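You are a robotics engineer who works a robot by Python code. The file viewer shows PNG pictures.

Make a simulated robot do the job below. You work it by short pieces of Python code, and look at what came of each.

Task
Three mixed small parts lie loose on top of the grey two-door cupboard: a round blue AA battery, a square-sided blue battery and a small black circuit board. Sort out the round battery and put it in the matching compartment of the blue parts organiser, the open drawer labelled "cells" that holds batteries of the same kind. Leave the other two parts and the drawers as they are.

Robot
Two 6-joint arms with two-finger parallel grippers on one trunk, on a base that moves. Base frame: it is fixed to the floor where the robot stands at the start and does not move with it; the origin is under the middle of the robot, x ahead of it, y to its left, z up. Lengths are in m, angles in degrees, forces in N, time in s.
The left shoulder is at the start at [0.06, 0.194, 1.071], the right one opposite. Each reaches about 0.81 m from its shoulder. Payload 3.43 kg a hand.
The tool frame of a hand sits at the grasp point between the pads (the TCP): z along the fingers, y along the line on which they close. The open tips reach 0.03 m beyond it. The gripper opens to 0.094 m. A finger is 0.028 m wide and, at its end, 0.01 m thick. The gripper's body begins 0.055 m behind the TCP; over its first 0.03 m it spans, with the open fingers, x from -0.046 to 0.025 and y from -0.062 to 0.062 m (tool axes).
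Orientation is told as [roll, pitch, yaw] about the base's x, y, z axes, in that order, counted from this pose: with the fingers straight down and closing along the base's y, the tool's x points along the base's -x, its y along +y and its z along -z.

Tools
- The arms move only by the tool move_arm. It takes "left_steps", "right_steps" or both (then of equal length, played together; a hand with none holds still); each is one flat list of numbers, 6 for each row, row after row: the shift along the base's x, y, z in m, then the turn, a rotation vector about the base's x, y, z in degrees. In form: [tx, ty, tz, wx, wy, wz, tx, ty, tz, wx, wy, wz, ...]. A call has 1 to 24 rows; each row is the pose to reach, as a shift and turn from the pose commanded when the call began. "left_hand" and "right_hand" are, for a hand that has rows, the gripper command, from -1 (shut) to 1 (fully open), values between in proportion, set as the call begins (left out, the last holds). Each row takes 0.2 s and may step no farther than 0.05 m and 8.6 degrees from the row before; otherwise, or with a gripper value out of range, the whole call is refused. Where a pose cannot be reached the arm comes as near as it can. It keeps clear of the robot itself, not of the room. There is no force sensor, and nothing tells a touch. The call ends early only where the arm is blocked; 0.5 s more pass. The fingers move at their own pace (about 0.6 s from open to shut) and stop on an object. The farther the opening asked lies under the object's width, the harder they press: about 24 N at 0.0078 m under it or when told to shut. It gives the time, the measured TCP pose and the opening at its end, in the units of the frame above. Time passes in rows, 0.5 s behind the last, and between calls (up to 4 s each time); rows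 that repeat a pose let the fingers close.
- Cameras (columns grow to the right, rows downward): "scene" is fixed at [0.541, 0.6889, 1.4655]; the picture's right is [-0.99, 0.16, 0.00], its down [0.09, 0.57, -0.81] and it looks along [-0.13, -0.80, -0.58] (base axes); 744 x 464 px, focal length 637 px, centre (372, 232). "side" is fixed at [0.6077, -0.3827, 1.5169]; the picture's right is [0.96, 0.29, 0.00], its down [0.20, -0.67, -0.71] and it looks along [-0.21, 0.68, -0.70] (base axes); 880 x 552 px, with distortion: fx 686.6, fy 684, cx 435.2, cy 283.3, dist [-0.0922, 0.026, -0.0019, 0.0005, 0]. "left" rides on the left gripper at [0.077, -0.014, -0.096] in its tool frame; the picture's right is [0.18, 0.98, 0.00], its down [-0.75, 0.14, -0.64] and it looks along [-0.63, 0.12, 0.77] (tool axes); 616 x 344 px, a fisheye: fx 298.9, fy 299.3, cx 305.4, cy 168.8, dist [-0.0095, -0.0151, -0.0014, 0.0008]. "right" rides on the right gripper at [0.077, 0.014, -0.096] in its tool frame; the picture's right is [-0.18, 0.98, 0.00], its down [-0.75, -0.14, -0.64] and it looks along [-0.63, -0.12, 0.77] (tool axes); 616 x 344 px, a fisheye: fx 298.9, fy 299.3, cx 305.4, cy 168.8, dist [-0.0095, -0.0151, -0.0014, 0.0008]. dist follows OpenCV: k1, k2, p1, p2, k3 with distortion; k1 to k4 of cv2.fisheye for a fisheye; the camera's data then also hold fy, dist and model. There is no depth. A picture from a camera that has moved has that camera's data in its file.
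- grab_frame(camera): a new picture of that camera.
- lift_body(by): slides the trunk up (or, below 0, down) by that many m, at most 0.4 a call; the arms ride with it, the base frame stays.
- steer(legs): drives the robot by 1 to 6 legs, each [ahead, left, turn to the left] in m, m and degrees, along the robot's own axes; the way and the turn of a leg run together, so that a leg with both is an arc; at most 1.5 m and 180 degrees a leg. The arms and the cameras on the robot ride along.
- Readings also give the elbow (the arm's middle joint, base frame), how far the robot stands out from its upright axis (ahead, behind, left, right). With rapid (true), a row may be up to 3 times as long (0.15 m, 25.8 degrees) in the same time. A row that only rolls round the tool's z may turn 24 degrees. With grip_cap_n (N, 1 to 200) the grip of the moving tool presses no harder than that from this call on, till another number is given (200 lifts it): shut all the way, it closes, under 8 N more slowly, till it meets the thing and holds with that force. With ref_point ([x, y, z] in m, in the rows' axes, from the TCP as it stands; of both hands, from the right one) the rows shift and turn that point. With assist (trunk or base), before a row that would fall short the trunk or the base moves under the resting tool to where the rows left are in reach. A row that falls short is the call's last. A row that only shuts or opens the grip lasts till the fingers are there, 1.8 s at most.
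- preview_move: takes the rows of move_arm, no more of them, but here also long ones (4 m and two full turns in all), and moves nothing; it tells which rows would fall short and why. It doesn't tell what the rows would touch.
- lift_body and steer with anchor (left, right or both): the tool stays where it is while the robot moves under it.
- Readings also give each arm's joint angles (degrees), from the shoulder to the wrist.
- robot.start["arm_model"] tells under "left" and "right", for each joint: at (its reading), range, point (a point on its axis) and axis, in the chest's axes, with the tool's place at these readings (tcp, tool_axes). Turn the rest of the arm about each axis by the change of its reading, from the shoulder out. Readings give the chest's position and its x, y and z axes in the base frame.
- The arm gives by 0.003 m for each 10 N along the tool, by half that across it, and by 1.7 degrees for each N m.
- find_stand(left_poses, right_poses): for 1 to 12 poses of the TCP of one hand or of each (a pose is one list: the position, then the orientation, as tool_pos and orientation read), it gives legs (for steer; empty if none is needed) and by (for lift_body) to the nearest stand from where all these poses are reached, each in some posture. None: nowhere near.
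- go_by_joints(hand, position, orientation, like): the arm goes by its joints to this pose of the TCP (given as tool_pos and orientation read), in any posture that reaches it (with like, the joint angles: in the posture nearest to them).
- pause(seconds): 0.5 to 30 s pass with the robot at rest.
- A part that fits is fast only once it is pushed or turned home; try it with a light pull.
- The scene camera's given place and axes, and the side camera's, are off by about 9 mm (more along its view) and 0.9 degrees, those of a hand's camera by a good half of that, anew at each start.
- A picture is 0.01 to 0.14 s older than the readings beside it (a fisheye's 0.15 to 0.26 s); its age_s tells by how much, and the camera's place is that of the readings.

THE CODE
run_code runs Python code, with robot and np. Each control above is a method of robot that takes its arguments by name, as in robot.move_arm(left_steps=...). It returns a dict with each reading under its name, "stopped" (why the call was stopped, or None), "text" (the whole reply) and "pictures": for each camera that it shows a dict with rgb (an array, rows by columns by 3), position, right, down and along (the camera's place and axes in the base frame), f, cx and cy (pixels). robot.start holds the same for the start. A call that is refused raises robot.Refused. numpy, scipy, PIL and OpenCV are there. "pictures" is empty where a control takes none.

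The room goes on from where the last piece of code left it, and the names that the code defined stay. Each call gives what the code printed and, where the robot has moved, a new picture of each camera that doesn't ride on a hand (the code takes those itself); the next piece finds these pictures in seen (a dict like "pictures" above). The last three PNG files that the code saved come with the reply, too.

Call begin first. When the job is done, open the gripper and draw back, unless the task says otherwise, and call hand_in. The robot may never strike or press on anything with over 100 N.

Request:
begin()

```text
The code runs in /workdir/runs/start0.
clock: 0.0
left_tool_pos: [0.398, 0.3211, 1.1841]
left_orientation: [0.0, -0.1, 0.0]
left_opening: 0.0939
left_joint angles: [1.7, 3.9, 0.0, 87.7, -20.1, 87.9, -1.0]
left_elbow: [0.1156, 0.3038, 1.367]
right_tool_pos: [0.3516, -0.0403, 1.189]
right_orientation: [0.0, -0.1, 0.0]
right_opening: 0.0939
right_joint angles: [-41.1, 13.6, 0.0, 94.0, -15.0, 86.1, 43.9]
right_elbow: [0.1414, -0.227, 1.3772]
trunk travel left (down, up): [-0.5, 0.09]
robot x, y, heading: [-0.0005, 0.0026, -0.1]
stands out: [0.444, 0.311, 0.383, 0.356]
chest position: [0.0003, 0.0002, 1.0721]
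chest axes: [[1.0, 0.0, 0.0003], [0.0, 1.0, 0.0], [-0.0003, 0.0, 1.0]]
at 0 s; pictures: scene, side
```

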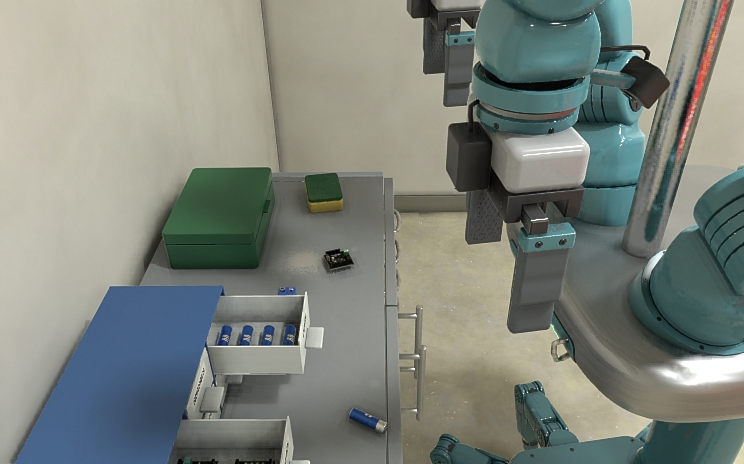

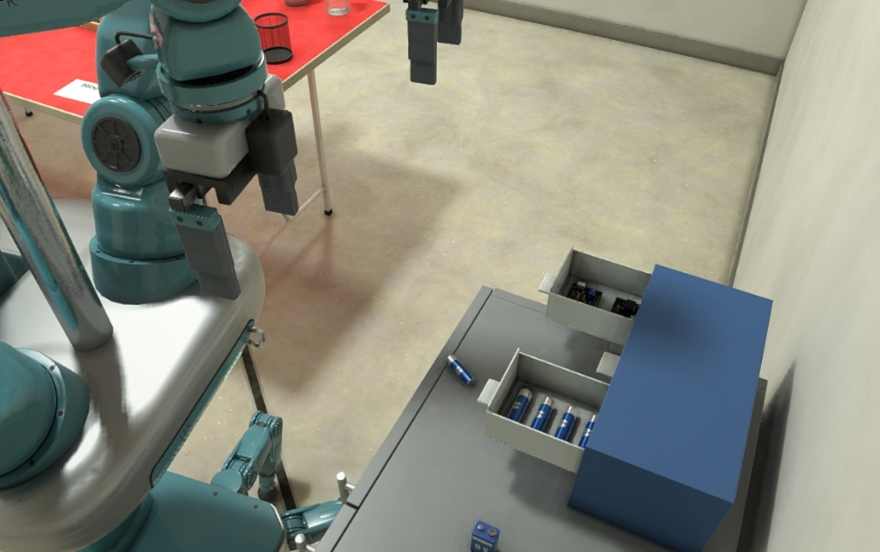

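```python
from PIL import Image
import cv2
print(robot.start.keys())
print(robot.start['text'])
print(robot.start['arm_model'])
P={}
for c in ['scene','side','left','right']:
    r=robot.grab_frame(camera=c)
    p=r['pictures'][c]; P[c]=p
    print(c,{k:v for k,v in p.items() if k!='rgb'})
def save(p,name,box=None,s=2):
    im=Image.fromarray(p['rgb'] if isinstance(p,dict) else p)
    if box: im=im.crop(box)
    im=im.resize((int(im.width*s),int(im.height*s)),Image.LANCZOS); im.save(name)
save(P['left'],'l.png');save(P['right'],'r.png');save(P['side'],'s.png',(400,220,800,552),3)
```

```text
dict_keys(['stopped', 'text', 'clock', 'left_tool_pos', 'left_orientation', 'left_opening', 'left_joint angles', 'left_elbow', 'right_tool_pos', 'right_orientation', 'right_opening', 'right_joint angles', 'right_elbow', 'trunk travel left (down, up)', 'robot x, y, heading', 'stands out', 'chest position', 'chest axes', 'pictures', 'arm_model'])
clock: 0.0
left_tool_pos: [0.398, 0.3211, 1.1841]
left_orientation: [0.0, -0.1, 0.0]
left_opening: 0.0939
left_joint angles: [1.7, 3.9, 0.0, 87.7, -20.1, 87.9, -1.0]
left_elbow: [0.1156, 0.3038, 1.367]
right_tool_pos: [0.3516, -0.0403, 1.189]
right_orientation: [0.0, -0.1, 0.0]
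right_opening: 0.0939
right_joint angles: [-41.1, 13.6, 0.0, 94.0, -15.0, 86.1, 43.9]
right_elbow: [0.1414, -0.227, 1.3772]
trunk travel left (down, up): [-0.5, 0.09]
robot x, y, heading: [-0.0005, 0.0026, -0.1]
stands out: [0.444, 0.311, 0.383, 0.356]
chest position: [0.0003, 0.0002, 1.0721]
chest axes: [[1.0, 0.0, 0.0003], [0.0, 1.0, 0.0], [-0.0003, 0.0, 1.0]]
{'left': {'at': [1.7, 3.9, 0.0, 87.73, -20.06, 87.89, -1.03], 'range': [[-129.0, 129.0], [-84.0, 118.0], [0.0, 0.0], [2.0, 147.0], [-164.0, 164.0], [-115.0, 115.0], [-172.0, 172.0]], 'point': [[0.0602, 0.1408, -0.1468], [0.0603, 0.1944, 0.0], [0.0668, 0.2273, 0.0895], [0.1169, 0.3042, 0.2957], [0.2079, 0.3178, 0.3253], [0.399, 0.3213, 0.3182], [0.399, 0.3213, 0.2482]], 'axis': [[0.0002, 0.3429, 0.9394], [-0.0297, 0.9389, -0.3428], [0.0, 0.0, 0.0], [-0.0297, 0.9389, -0.3428], [-0.9992, -0.018, 0.0371], [-0.018, 0.9998, 0.0001], [0.0003, -0.0001, 1.0]], 'slides': [False, False, False, False, False, False, False], 'tcp': [0.399, 0.3213, 0.1132], 'tool_axes': [[-1.0, -0.0001, 0.0003], [-0.0001, 1.0, 0.0001], [-0.0003, 0.0001, -1.0]]}, 'right': {'at': [-41.08, 13.57, 0.0, 93.96, -15.01, 86.08, 43.91], 'range': [[-129.0, 129.0], [-84.0, 118.0], [0.0, 0.0], [2.0, 147.0], [-164.0, 164.0], [-115.0, 115.0], [-172.0, 172.0]], 'point': [[0.0602, -0.1408, -0.1468], [0.0603, -0.1943, 0.0], [0.0772, -0.2124, 0.0923], [0.1423, -0.2306, 0.3077], [0.215, -0.1732, 0.3353], [0.3525, -0.0408, 0.3222], [0.3525, -0.0408, 0.2522]], 'axis': [[-0.0002, 0.3429, -0.9394], [-0.6571, 0.7081, 0.2586], [0.0, 0.0, 0.0], [-0.6571, 0.7081, 0.2586], [0.7188, 0.6919, -0.0683], [-0.6935, 0.7205, 0.0003], [-0.0002, 0.0002, -1.0]], 'slides': [False, False, False, False, False, False, False], 'tcp': [0.3525, -0.0408, 0.1172], 'tool_axes': [[-1.0, 0.0, 0.0002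], [0.0, 1.0, 0.0002], [-0.0002, 0.0002, -1.0]]}}
scene {'position': array([0.541 , 0.6889, 1.4655]), 'right': array([-0.9879,  0.1553,  0.    ]), 'down': array([ 0.0901,  0.5733, -0.8144]), 'along': array([-0.1265, -0.8045, -0.5803]), 'f': 637.4, 'cx': 372.0, 'cy': 232.0, 'age_s': 0.03}
side {'position': array([ 0.6077, -0.3827,  1.5169]), 'right': array([0.9566, 0.2913, 0.    ]), 'down': array([ 0.205 , -0.6729, -0.7107]), 'along': array([-0.2071,  0.6799, -0.7035]), 'f': 686.6, 'cx': 435.2, 'cy': 283.3, 'fy': 684.0, 'dist': array([-0.0922,  0.026 , -0.0019,  0.0005,  0.    ]), 'model': 'radial', 'age_s': 0.012}
left {'position': array([0.323 , 0.3067, 1.2816]), 'right': array([-1.859e-01,  9.826e-01, -9.000e-04]), 'down': array([0.7541, 0.1433, 0.6409]), 'along': array([ 0.6298,  0.1184, -0.7676]), 'f': 298.9, 'cx': 305.4, 'cy': 168.8, 'fy': 299.3, 'dist': array([-0.0095, -0.0151, -0.0014,  0.0008]), 'model': 'fisheye', 'age_s': 0.173}
right {'position': array([ 0.2761, -0.0253,  1.2856]), 'right': array([1.840e-01, 9.829e-01, 3.000e-04]), 'down': array([ 0.7531, -0.1412,  0.6426]), 'along': array([ 0.6317, -0.118 , -0.7662]), 'f': 298.9, 'cx': 305.4, 'cy': 168.8, 'fy': 299.3, 'dist': array([-0.0095, -0.0151, -0.0014,  0.0008]), 'model': 'fisheye', 'age_s': 0.182}
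at 0 s; pictures: l.png, r.png, s.png
```

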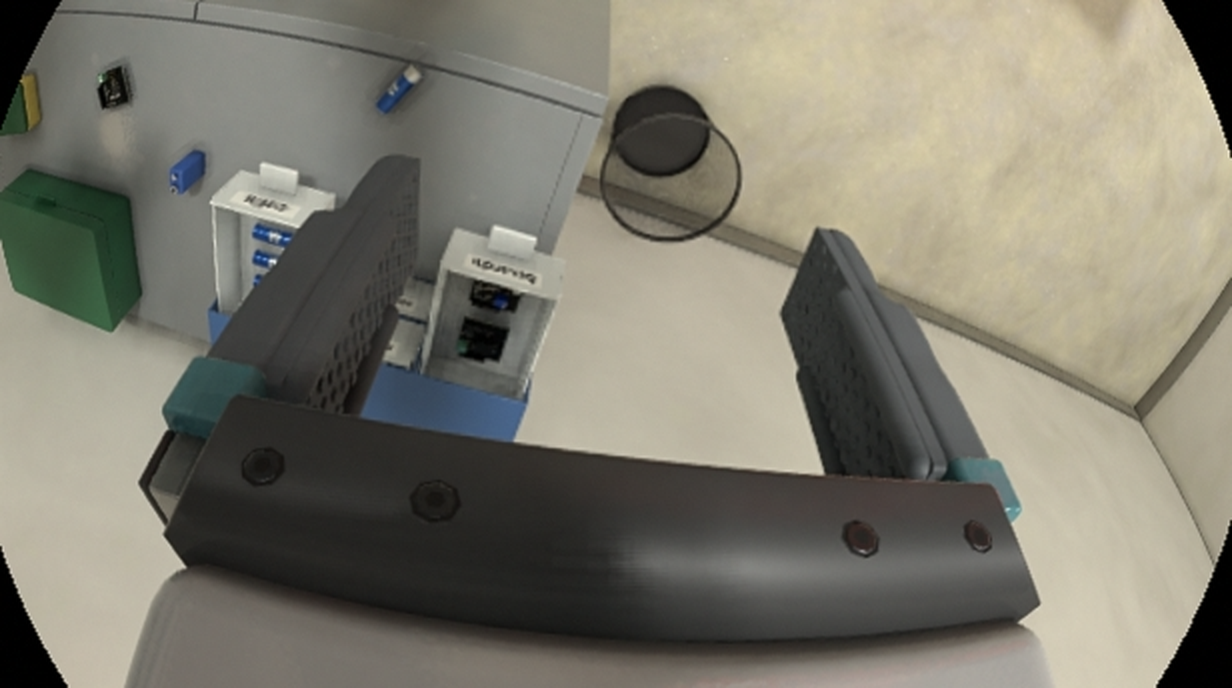

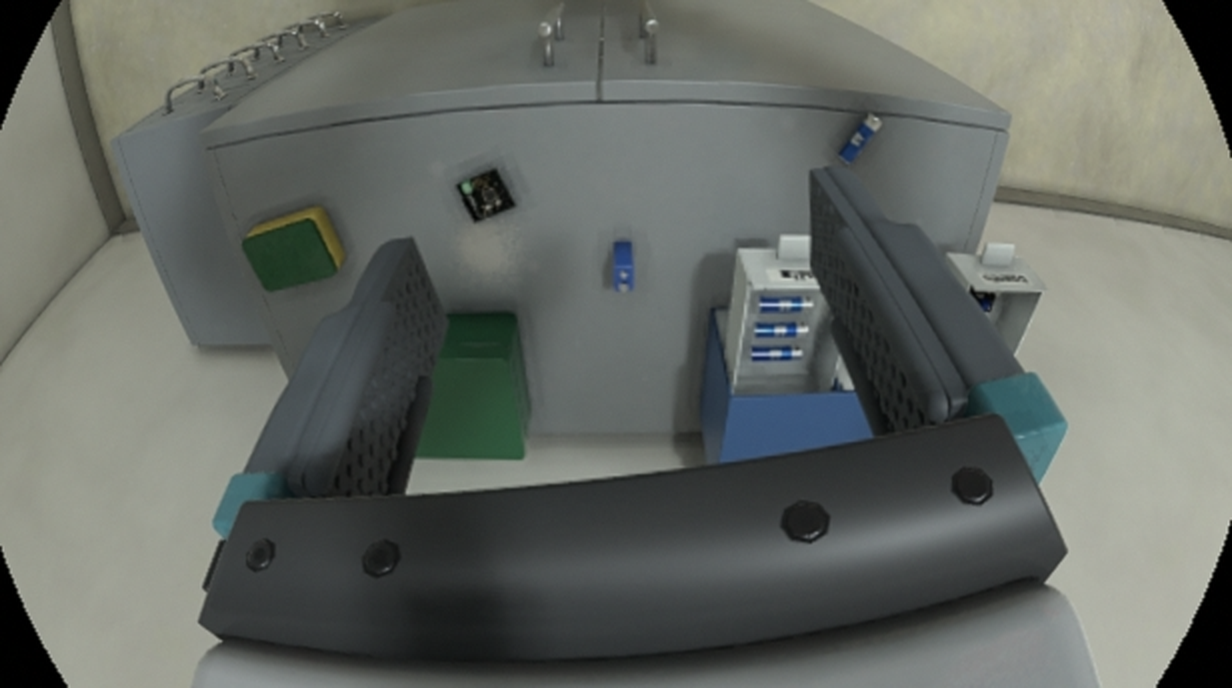

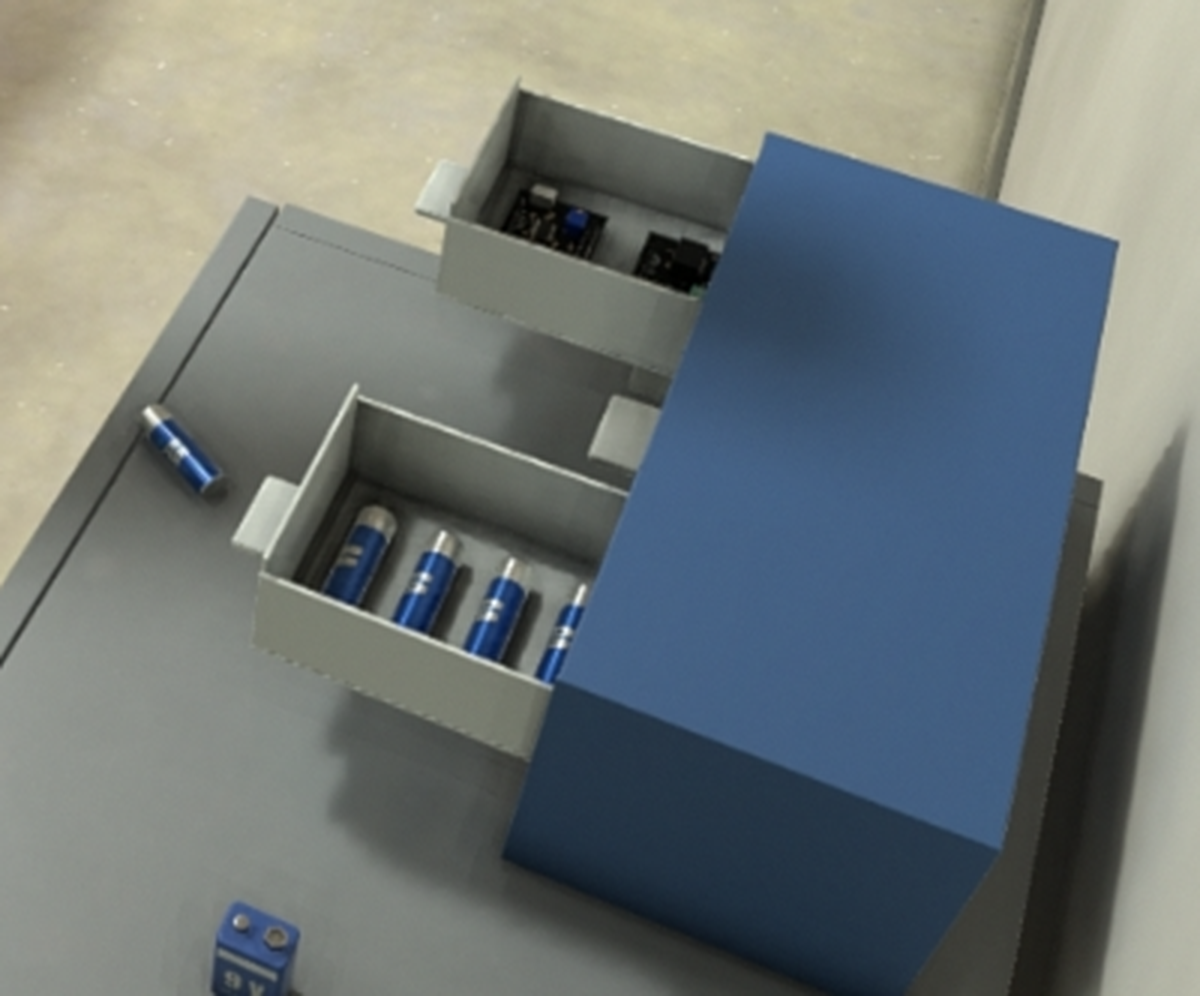

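```python
def ray(p,u,v):
    K=np.array([[p['f'],0,p['cx']],[0,p.get('fy',p['f']),p['cy']],[0,0,1.]])
    pt=np.array([[[u,v]]],float)
    m=p.get('model')
    if m=='fisheye': x,y=cv2.fisheye.undistortPoints(pt,K,np.array(p['dist']))[0,0]
    elif m=='radial': x,y=cv2.undistortPoints(pt,K,np.array(p['dist']))[0,0]
    else: x,y=(u-p['cx'])/p['f'],(v-p['cy'])/p['f']
    d=x*p['right']+y*p['down']+p['along']
    return np.array(p['position']),d/np.linalg.norm(d)
def proj(p,X):
    X=np.atleast_2d(X)-p['position']
    c=np.stack([X@p['right'],X@p['down'],X@p['along']],1)
    K=np.array([[p['f'],0,p['cx']],[0,p.get('fy',p['f']),p['cy']],[0,0,1.]])
    m=p.get('model')
    if m=='fisheye': return cv2.fisheye.projectPoints(c[:,None,:],np.zeros(3),np.zeros(3),K,np.array(p['dist']))[0][:,0]
    return cv2.projectPoints(c,np.zeros(3),np.zeros(3),K,np.array(p['dist']) if m=='radial' else np.zeros(5))[0][:,0]
def tri(*obs):
    A=np.zeros((3,3));b=np.zeros(3);R=[]
    for p,u,v in obs:
        o,d=ray(p,u,v);M=np.eye(3)-np.outer(d,d);A+=M;b+=M@o;R.append((o,M))
    X=np.linalg.solve(A,b)
    return X.round(4),[round(float(np.linalg.norm(M@(X-o))),4) for o,M in R]
def onz(p,u,v,z):
    o,d=ray(p,u,v);return (o+d*(z-o[2])/d[2]).round(4)
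sc,sd,L,R=P['scene'],P['side'],P['left'],P['right']
print('bat',tri((sc,368,420),(sd,461,370),(L,199.5,45),(R,430,69.5)))
print('bat',tri((sc,368,420),(sd,461,370)))
print('bat',tri((L,199.5,45),(R,430,69.5)))
print('drawer front -y top',tri((sc,305,294),(sd,487,411),(L,106,101),(R,374,142)))
print('drawer front +y top',tri((sc,303,346),(sd,519,349)))
print('org front -y top',tri((sc,223,287),(sd,585,447),(R,365,198)))
save(sc,'a.png',(150,250,450,464),4);save(R,'b.png',(330,40,530,240),5);save(L,'c.png',(80,10,300,230),5)
```

```text
bat (array([0.4772, 0.1625, 0.8039]), [0.0163, 0.0012, 0.008, 0.0091])
bat (array([0.4699, 0.169 , 0.794 ]), [0.0056, 0.0056])
bat (array([0.4808, 0.158 , 0.8138]), [0.0017, 0.0017])
drawer front -y top (array([0.5389, 0.0332, 0.9149]), [0.0147, 0.0015, 0.0069, 0.0082])
drawer front +y top (array([0.5451, 0.1338, 0.9042]), [0.0068, 0.0068])
org front -y top (array([0.6441, 0.0133, 0.9221]), [0.0123, 0.0009, 0.0125])
at 0 s; pictures: a.png, b.png, c.png
```

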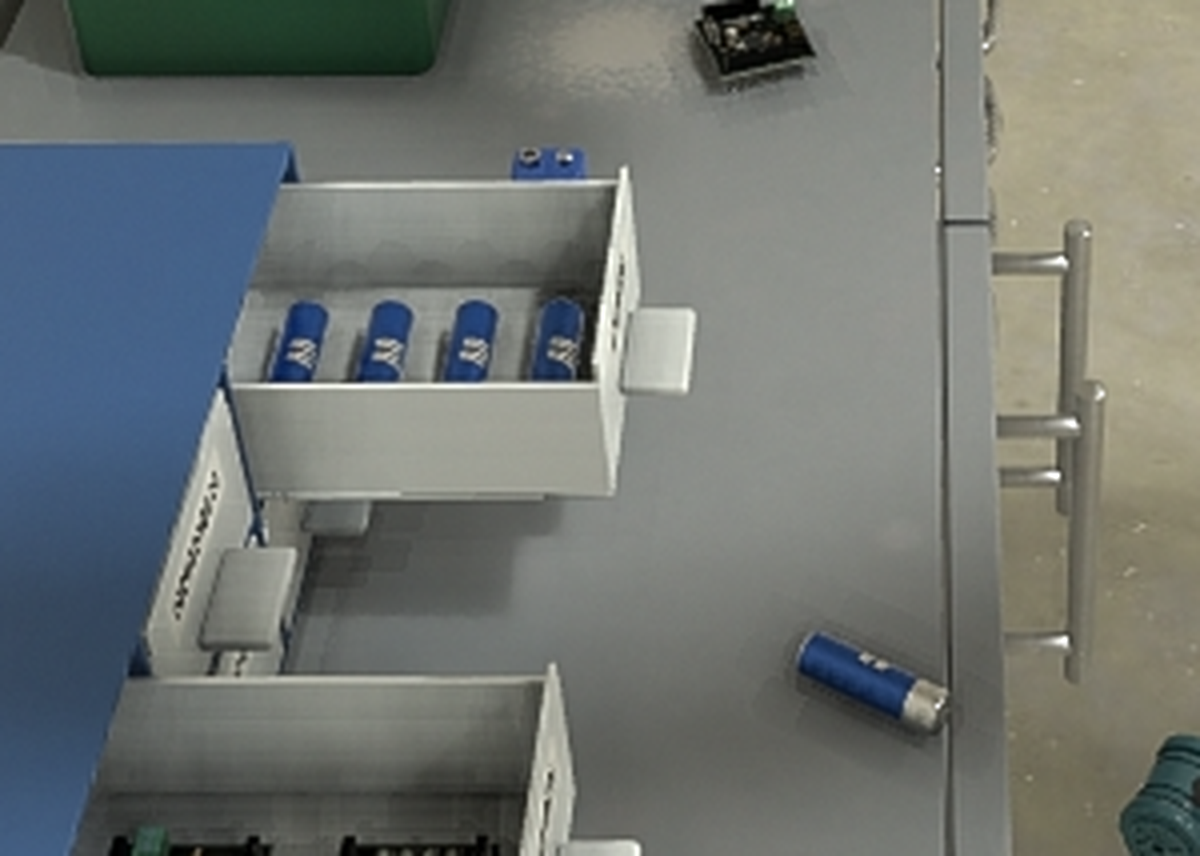

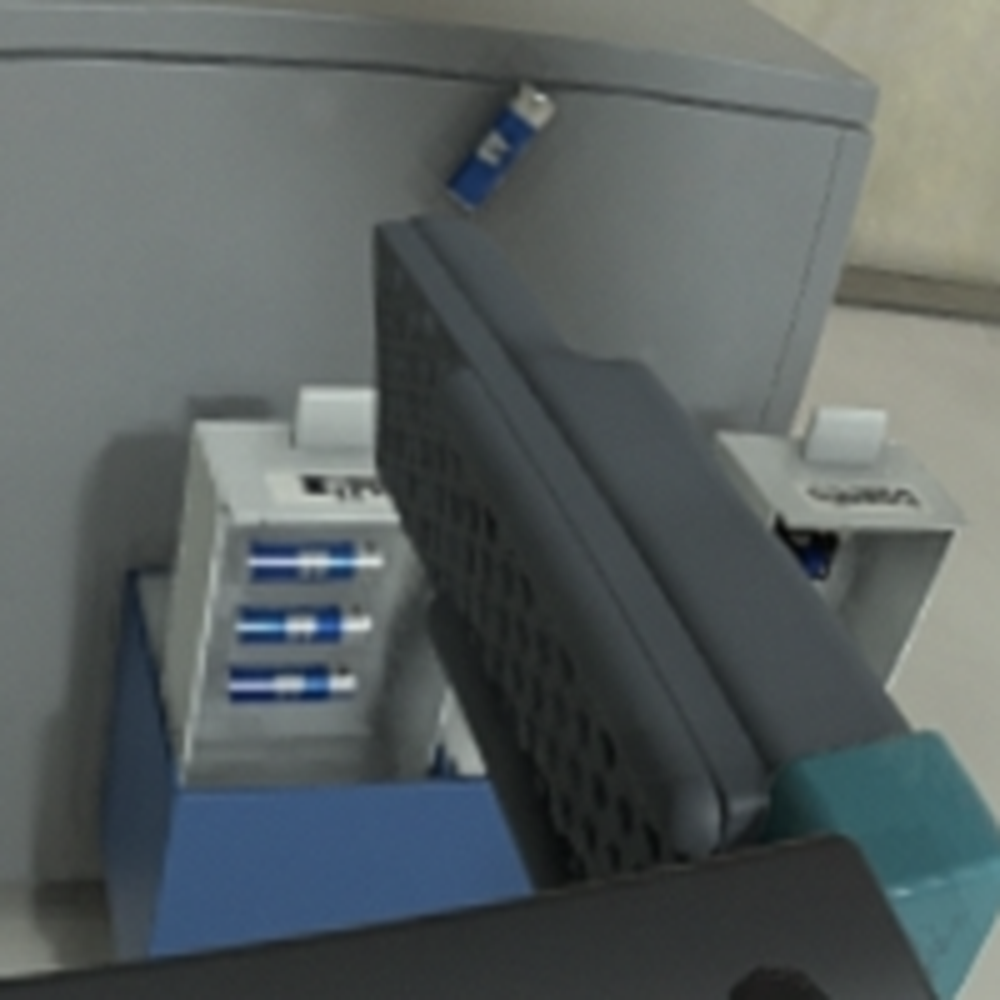

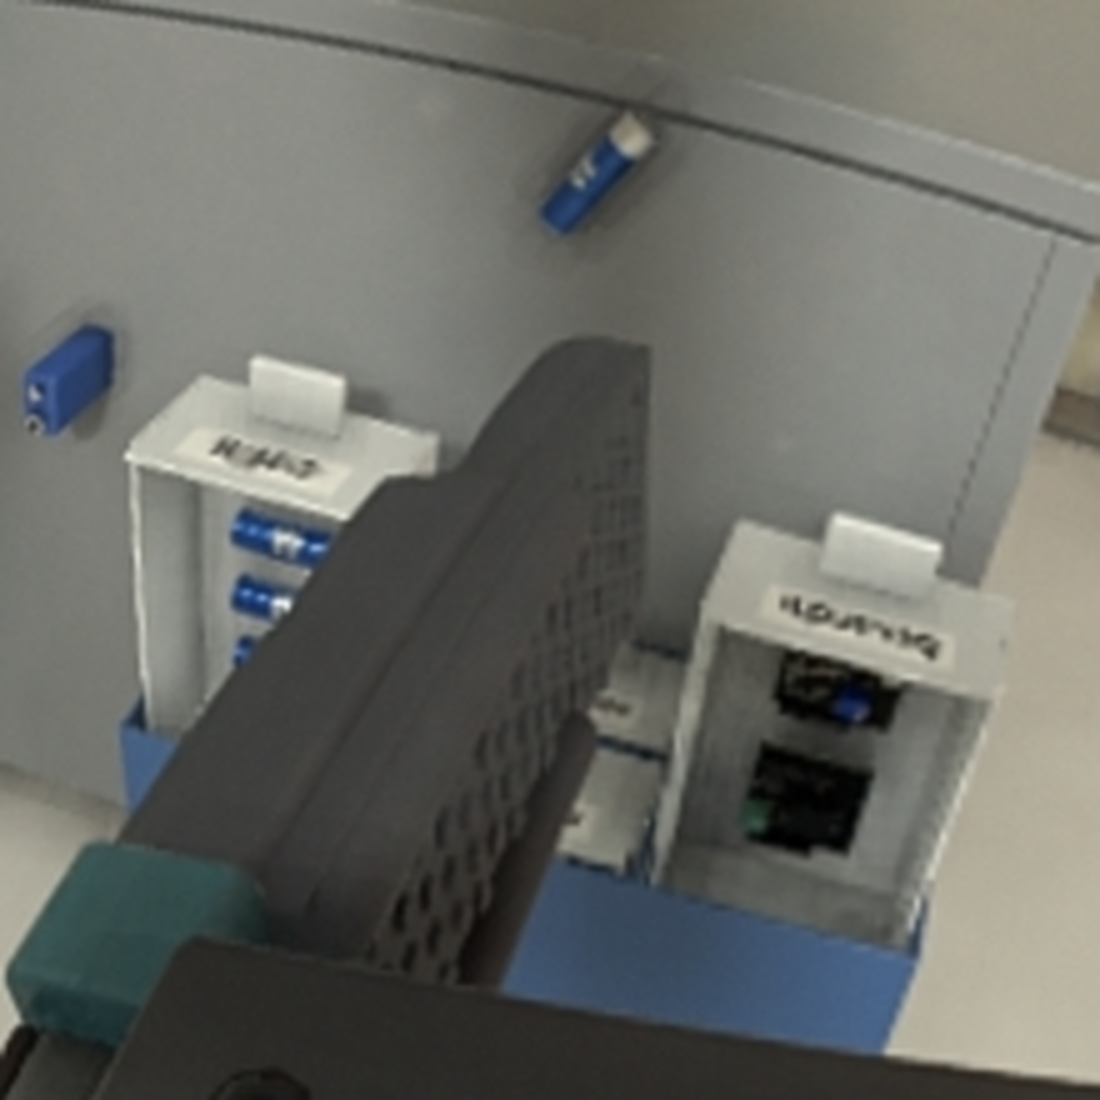

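```python
from scipy.spatial.transform import Rotation as Rot
R0=np.diag([-1.,1,-1])
def Rof(o): return Rot.from_euler('xyz',o,degrees=True)
state=dict(robot.start)
def upd(r):
    state.update({k:v for k,v in r.items() if k!='pictures'})
    if r.get('stopped'): print('STOPPED',r['stopped'])
def rows(hand,pos,ori,step=0.03,astep=6,hold=1):
    p0=np.array(state[hand+'_tool_pos']);r0=Rof(state[hand+'_orientation'])
    dp=np.array(pos)-p0; dr=(Rof(ori)*r0.inv()).as_rotvec(degrees=True) if ori is not None else np.zeros(3)
    n=int(max(1,np.ceil(np.linalg.norm(dp)/step),np.ceil(np.linalg.norm(dr)/astep)))
    out=[np.r_[dp*(i/n),dr*(i/n)] for i in range(1,n+1)]
    out+= [out[-1]]*hold
    return out
def go(hand,pos,ori=None,step=0.03,astep=6,hold=1,**kw):
    rw=rows(hand,pos,ori,step,astep,hold)
    assert len(rw)<=24,len(rw)
    r=robot.move_arm(**{hand+'_steps':[float(x) for x in np.concatenate(rw)]},**kw);upd(r)
    print(hand,state[hand+'_tool_pos'],state[hand+'_orientation'],state[hand+'_opening'],state[hand+'_joint angles'])
    return r
def prev(hand,pos,ori):
    rw=rows(hand,pos,ori,0.05,8,0)
    print(robot.preview_move(**{hand+'_steps':[float(x) for x in np.concatenate(rw)]})['text'])
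def shot(c):
    p=robot.grab_frame(camera=c)['pictures'][c]
    if c in('left','right'):
        p['tp']=np.array(state[c+'_tool_pos']);p['to']=np.array(state[c+'_orientation'])
    return p
print(onz(L,80+640/5,10+125/5,0.812),onz(L,80+552/5,10+225/5,0.812))
print(onz(R,330+540/5,40+95/5,0.812),onz(R,330+458/5,40+200/5,0.812))
prev('left',[0.48,0.16,0.83],[0,0,-38])
prev('left',[0.62,0.06,0.90],[0,0,-100])
prev('left',[0.62,0.06,0.90],[0,0,80])
r=go('right',[0.35,-0.2,1.19],[0,0,0])
r=go('left',[0.48,0.17,1.04],[0,0,-38])
print(r['text'])
V=[shot('left')]
save(V[0],'l.png')
```

```text
[0.4608 0.1718 0.812 ] [0.4991 0.142  0.812 ]
[0.4644 0.1742 0.812 ] [0.5025 0.1425 0.812 ]
every row is in reach
every row is in reach
every row is in reach
right [0.3517, -0.2, 1.1897] [0.0, -0.1, 0.0] 0.0939 [-19.9, -1.6, 0.0, 101.2, -18.8, 87.5, 21.9]
left [0.4788, 0.1712, 1.038] [-0.2, 0.1, -38.0] 0.0939 [-10.8, 25.8, 0.0, 95.9, -21.8, 64.2, -16.6]
clock: 4.2
left_tool_pos: [0.4788, 0.1712, 1.038]
left_orientation: [-0.2, 0.1, -38.0]
left_opening: 0.0939
left_joint angles: [-10.8, 25.8, 0.0, 95.9, -21.8, 64.2, -16.6]
left_elbow: [0.2256, 0.2594, 1.3376]
right_tool_pos: [0.3504, -0.2, 1.1919]
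right_orientation: [0.0, -0.2, 0.0]
right_opening: 0.0939
right_joint angles: [-19.9, -1.6, 0.0, 101.3, -18.8, 87.5, 22.0]
right_elbow: [0.0873, -0.2966, 1.3739]
left joints allow a turn about the tool's z of: [150.0, -180.0]
trunk travel left (down, up): [-0.5, 0.09]
robot x, y, heading: [-0.0005, 0.0026, -0.1]
stands out: [0.529, 0.311, 0.354, 0.365]
chest position: [0.0001, 0.0004, 1.0721]
chest axes: [[1.0, -0.0001, 0.0005], [0.0001, 1.0, -0.0002], [-0.0005, 0.0002, 1.0]]
at 4 s; pictures: scene, side, l.png
```

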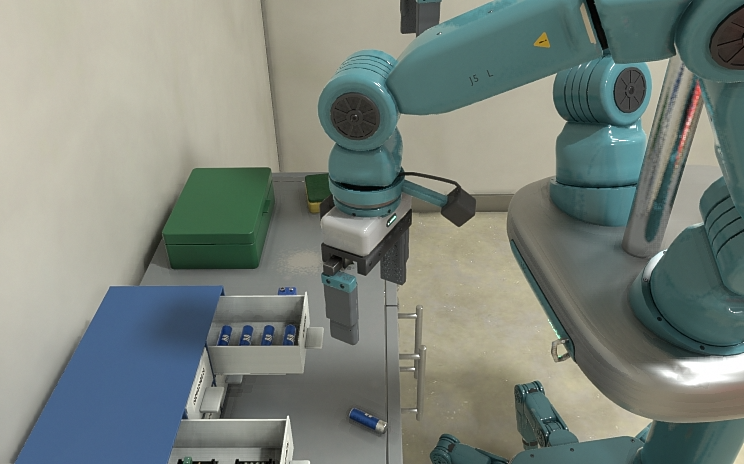

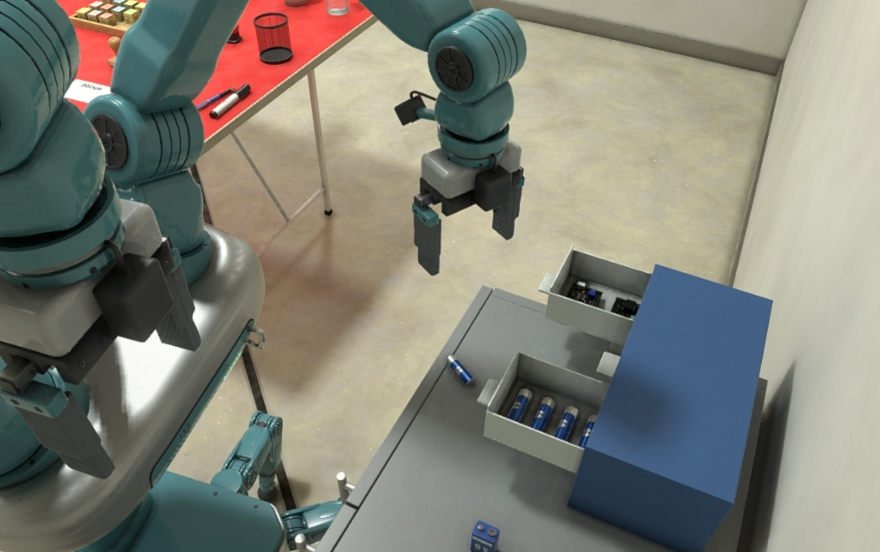

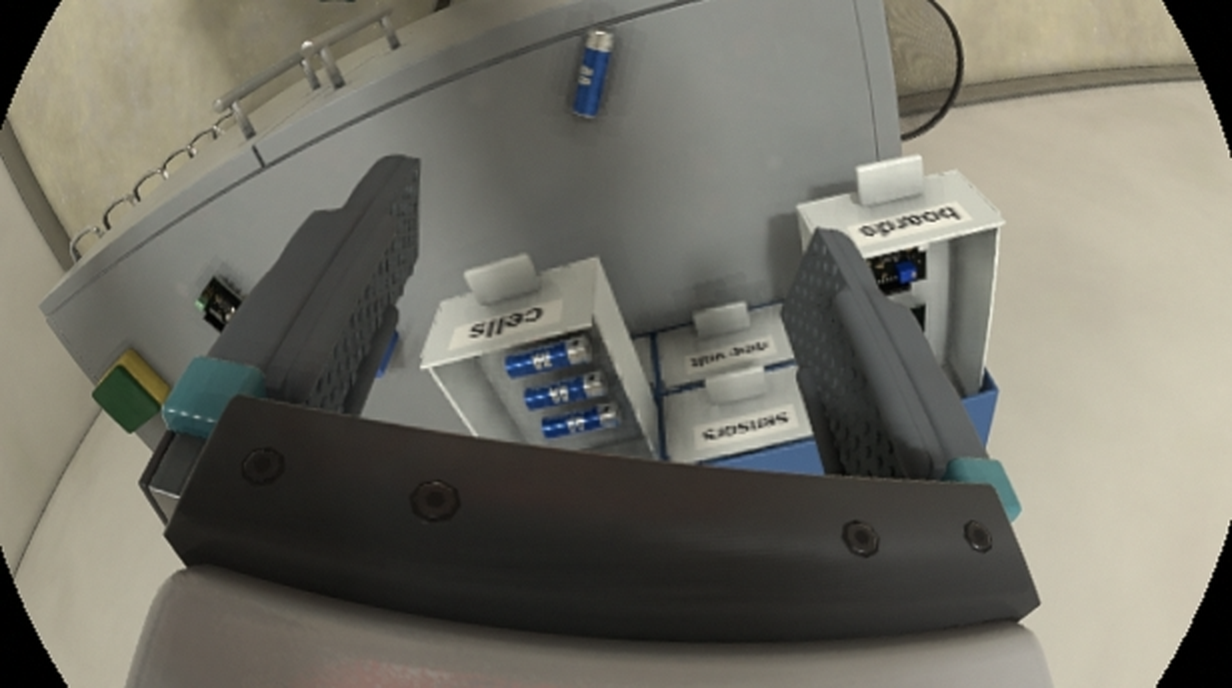

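```python
go('left',[0.53,0.09,1.02],[0,0,-10]);robot.pause(seconds=0.5)
V.append(shot('left'))
go('left',[0.61,0.07,1.02],[0,0,-10]);robot.pause(seconds=0.5)
V.append(shot('left'))
go('left',[0.59,0.075,1.01],[0,0,-100]);robot.pause(seconds=0.5)
V.append(shot('left'))
save(V[1],'a.png');save(V[2],'b.png');save(V[3],'c.png')
```

```text
left [0.5311, 0.0916, 1.0243] [0.5, 0.2, -9.8] 0.0939 [-17.9, 40.6, 0.0, 78.7, -20.9, 68.8, 17.2]
left [0.6095, 0.0684, 1.0186] [-0.1, 0.0, -10.0] 0.0939 [-17.1, 60.1, 0.0, 42.6, -19.2, 83.7, 10.3]
left [0.5912, 0.0729, 1.0083] [-0.1, -0.2, -100.2] 0.0939 [-17.0, 54.5, 0.0, 55.5, -19.5, 76.9, -77.6]
at 13 s; pictures: scene, side, a.png, b.png, c.png
```

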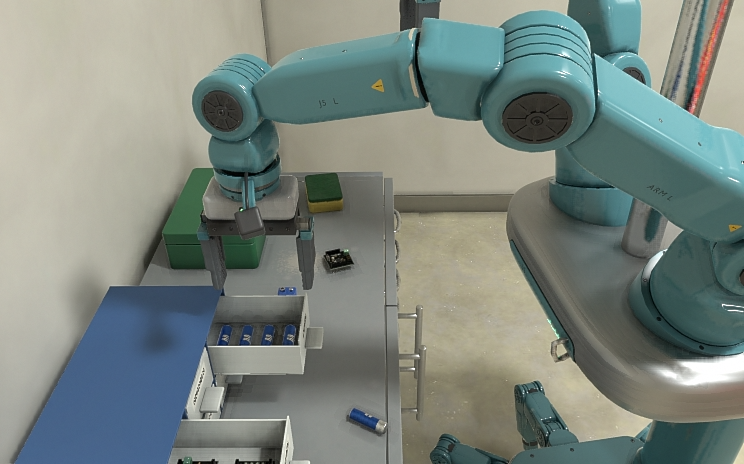

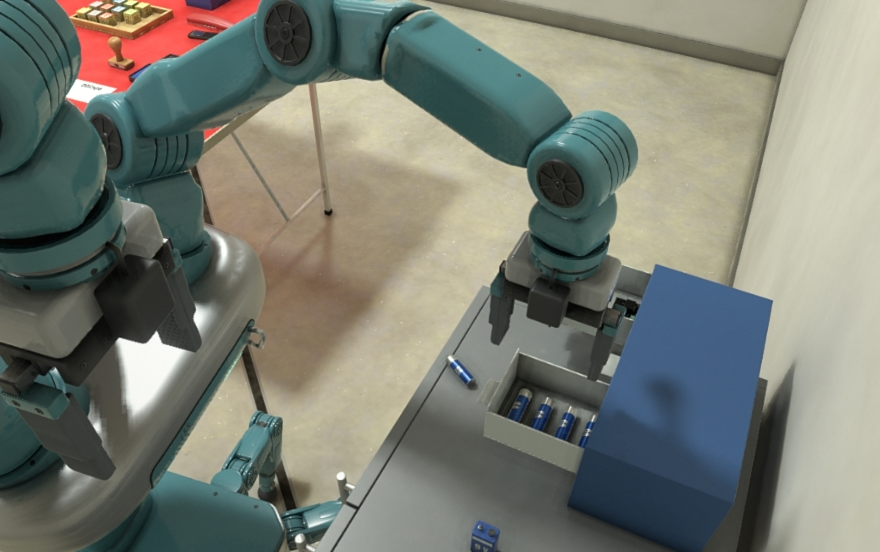

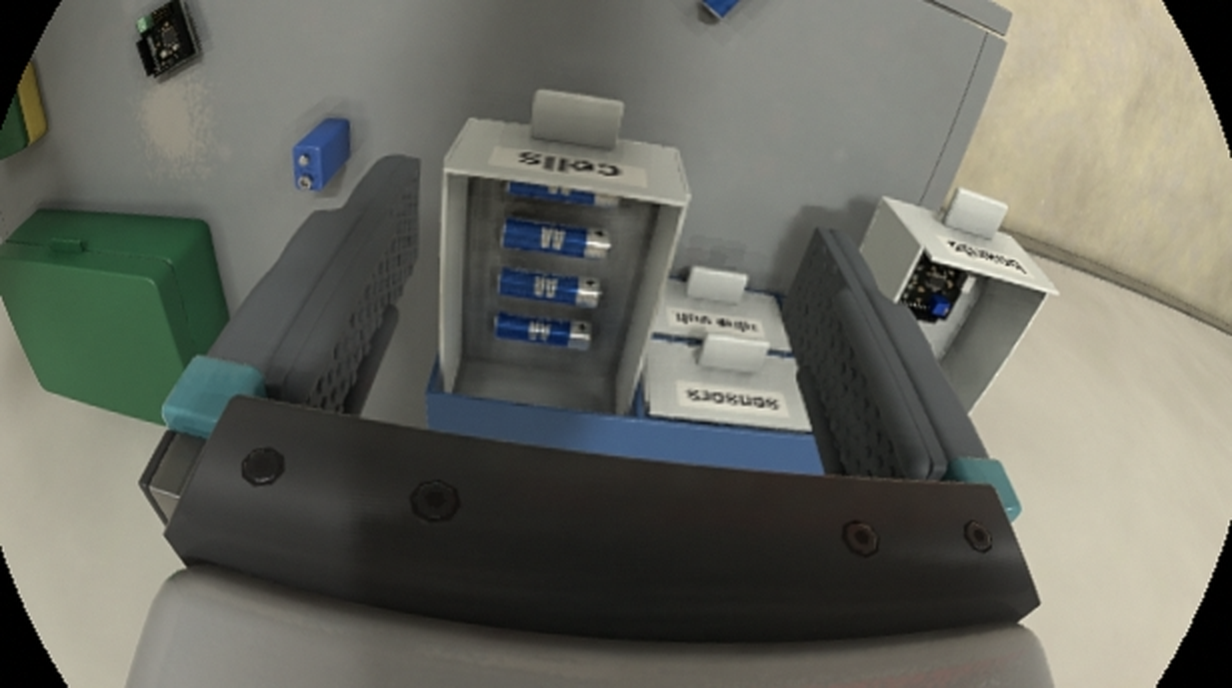

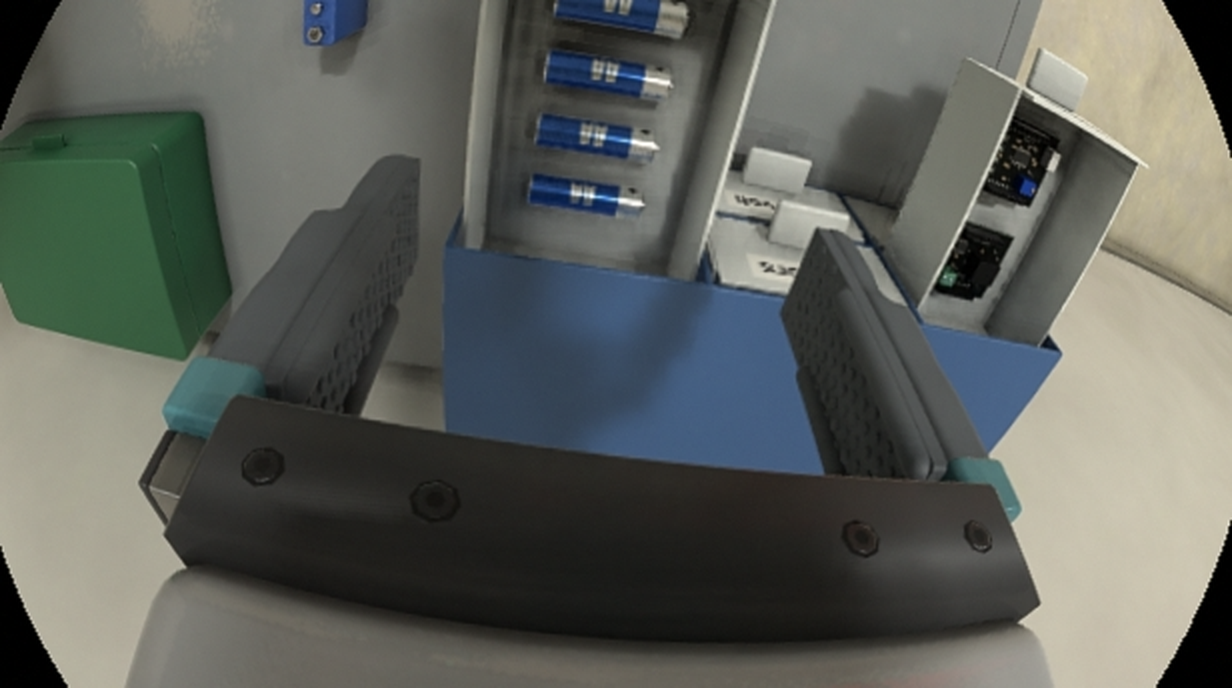

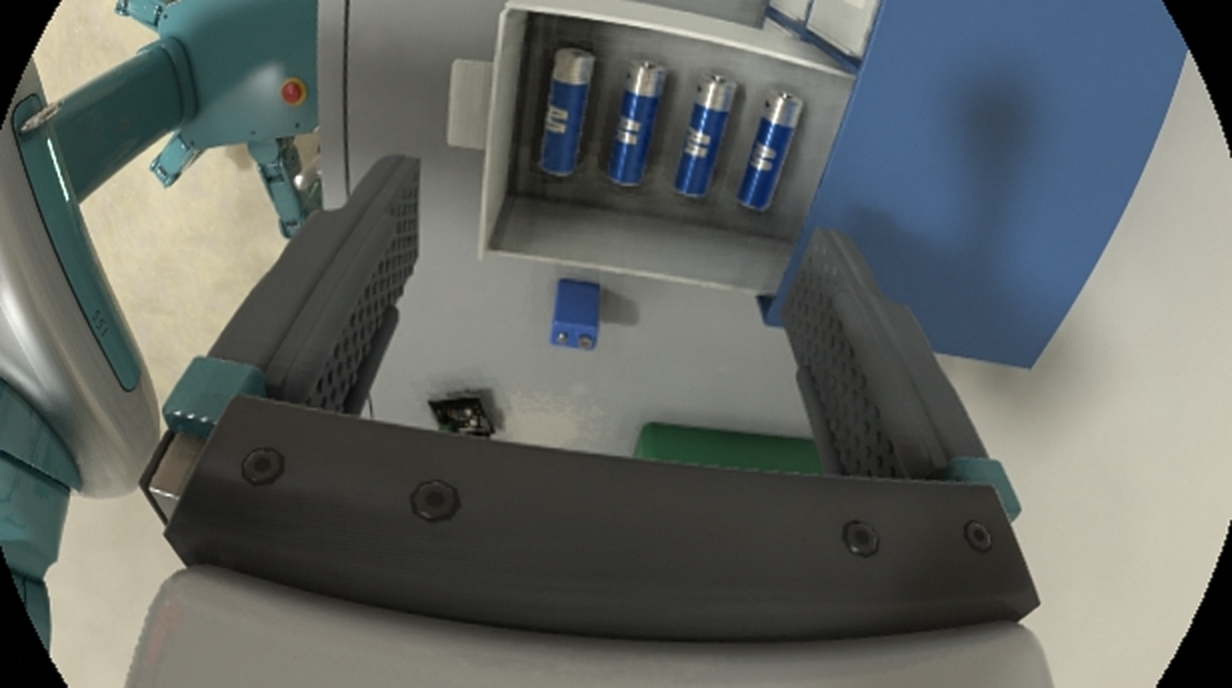

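```python
save(V[1],'a.png',(200,30,400,230),5);save(V[2],'b.png',(200,0,400,200),5);save(V[3],'c.png',(220,0,460,180),5)
```

```text
at 13 s; pictures: a.png, b.png, c.png
```

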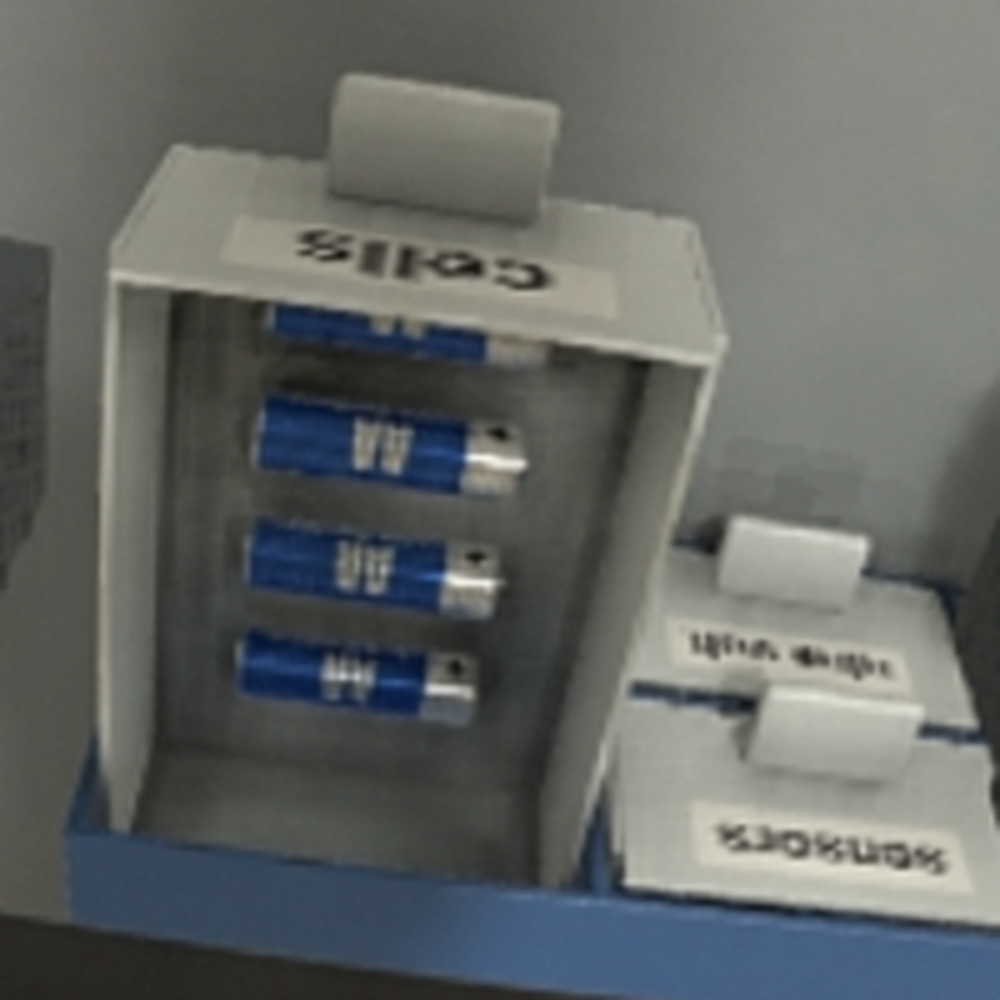

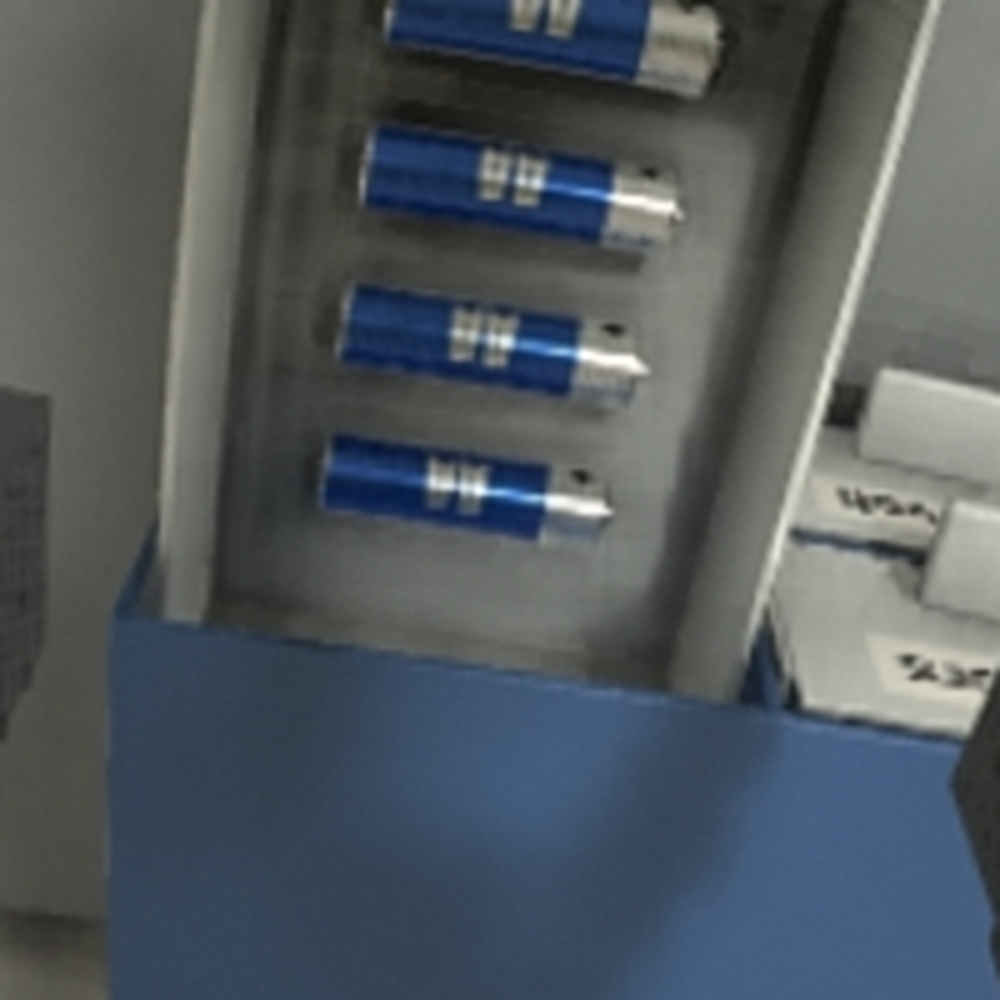

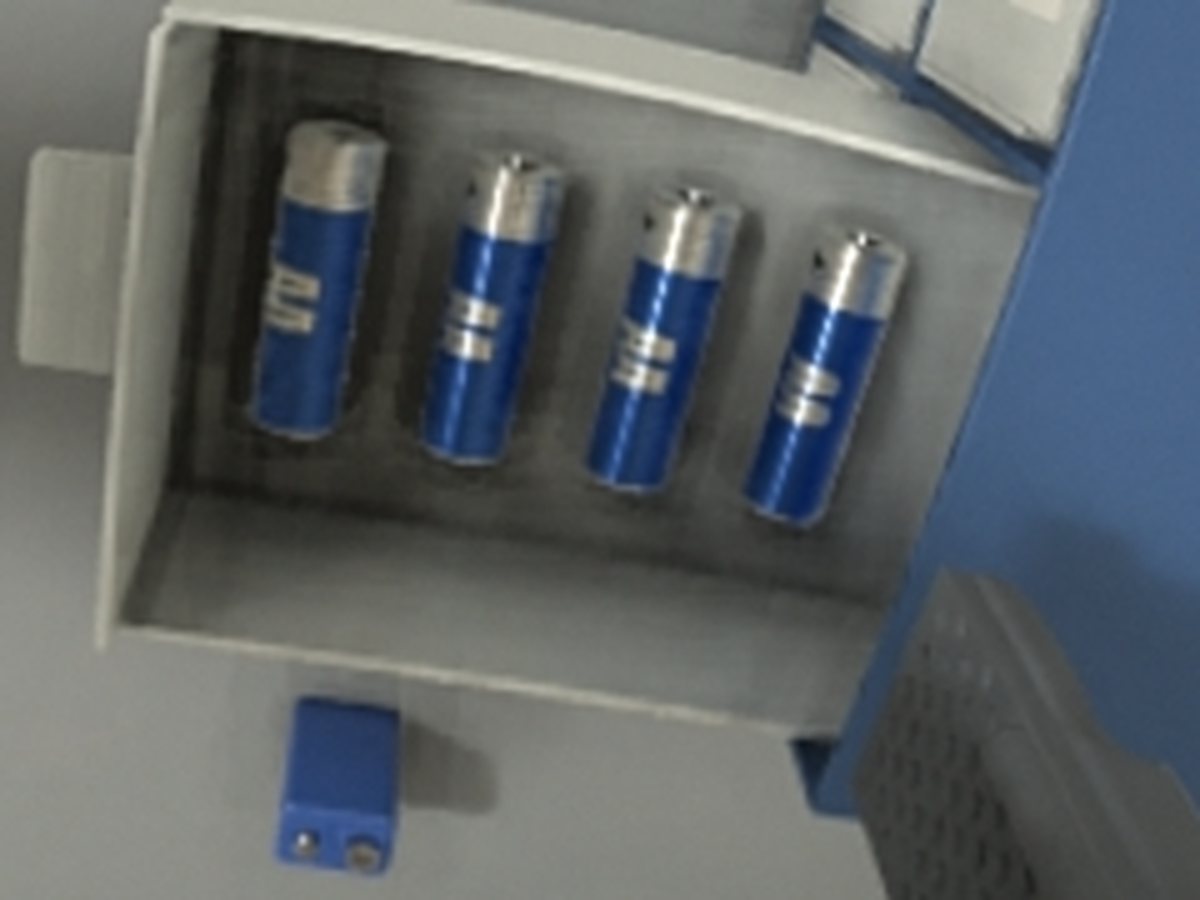

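```python
save(V[0],'a.png',(190,0,430,240),5);save(V[0],'b.png',(380,60,540,240),5)
```

```text
at 13 s; pictures: a.png, b.png
```

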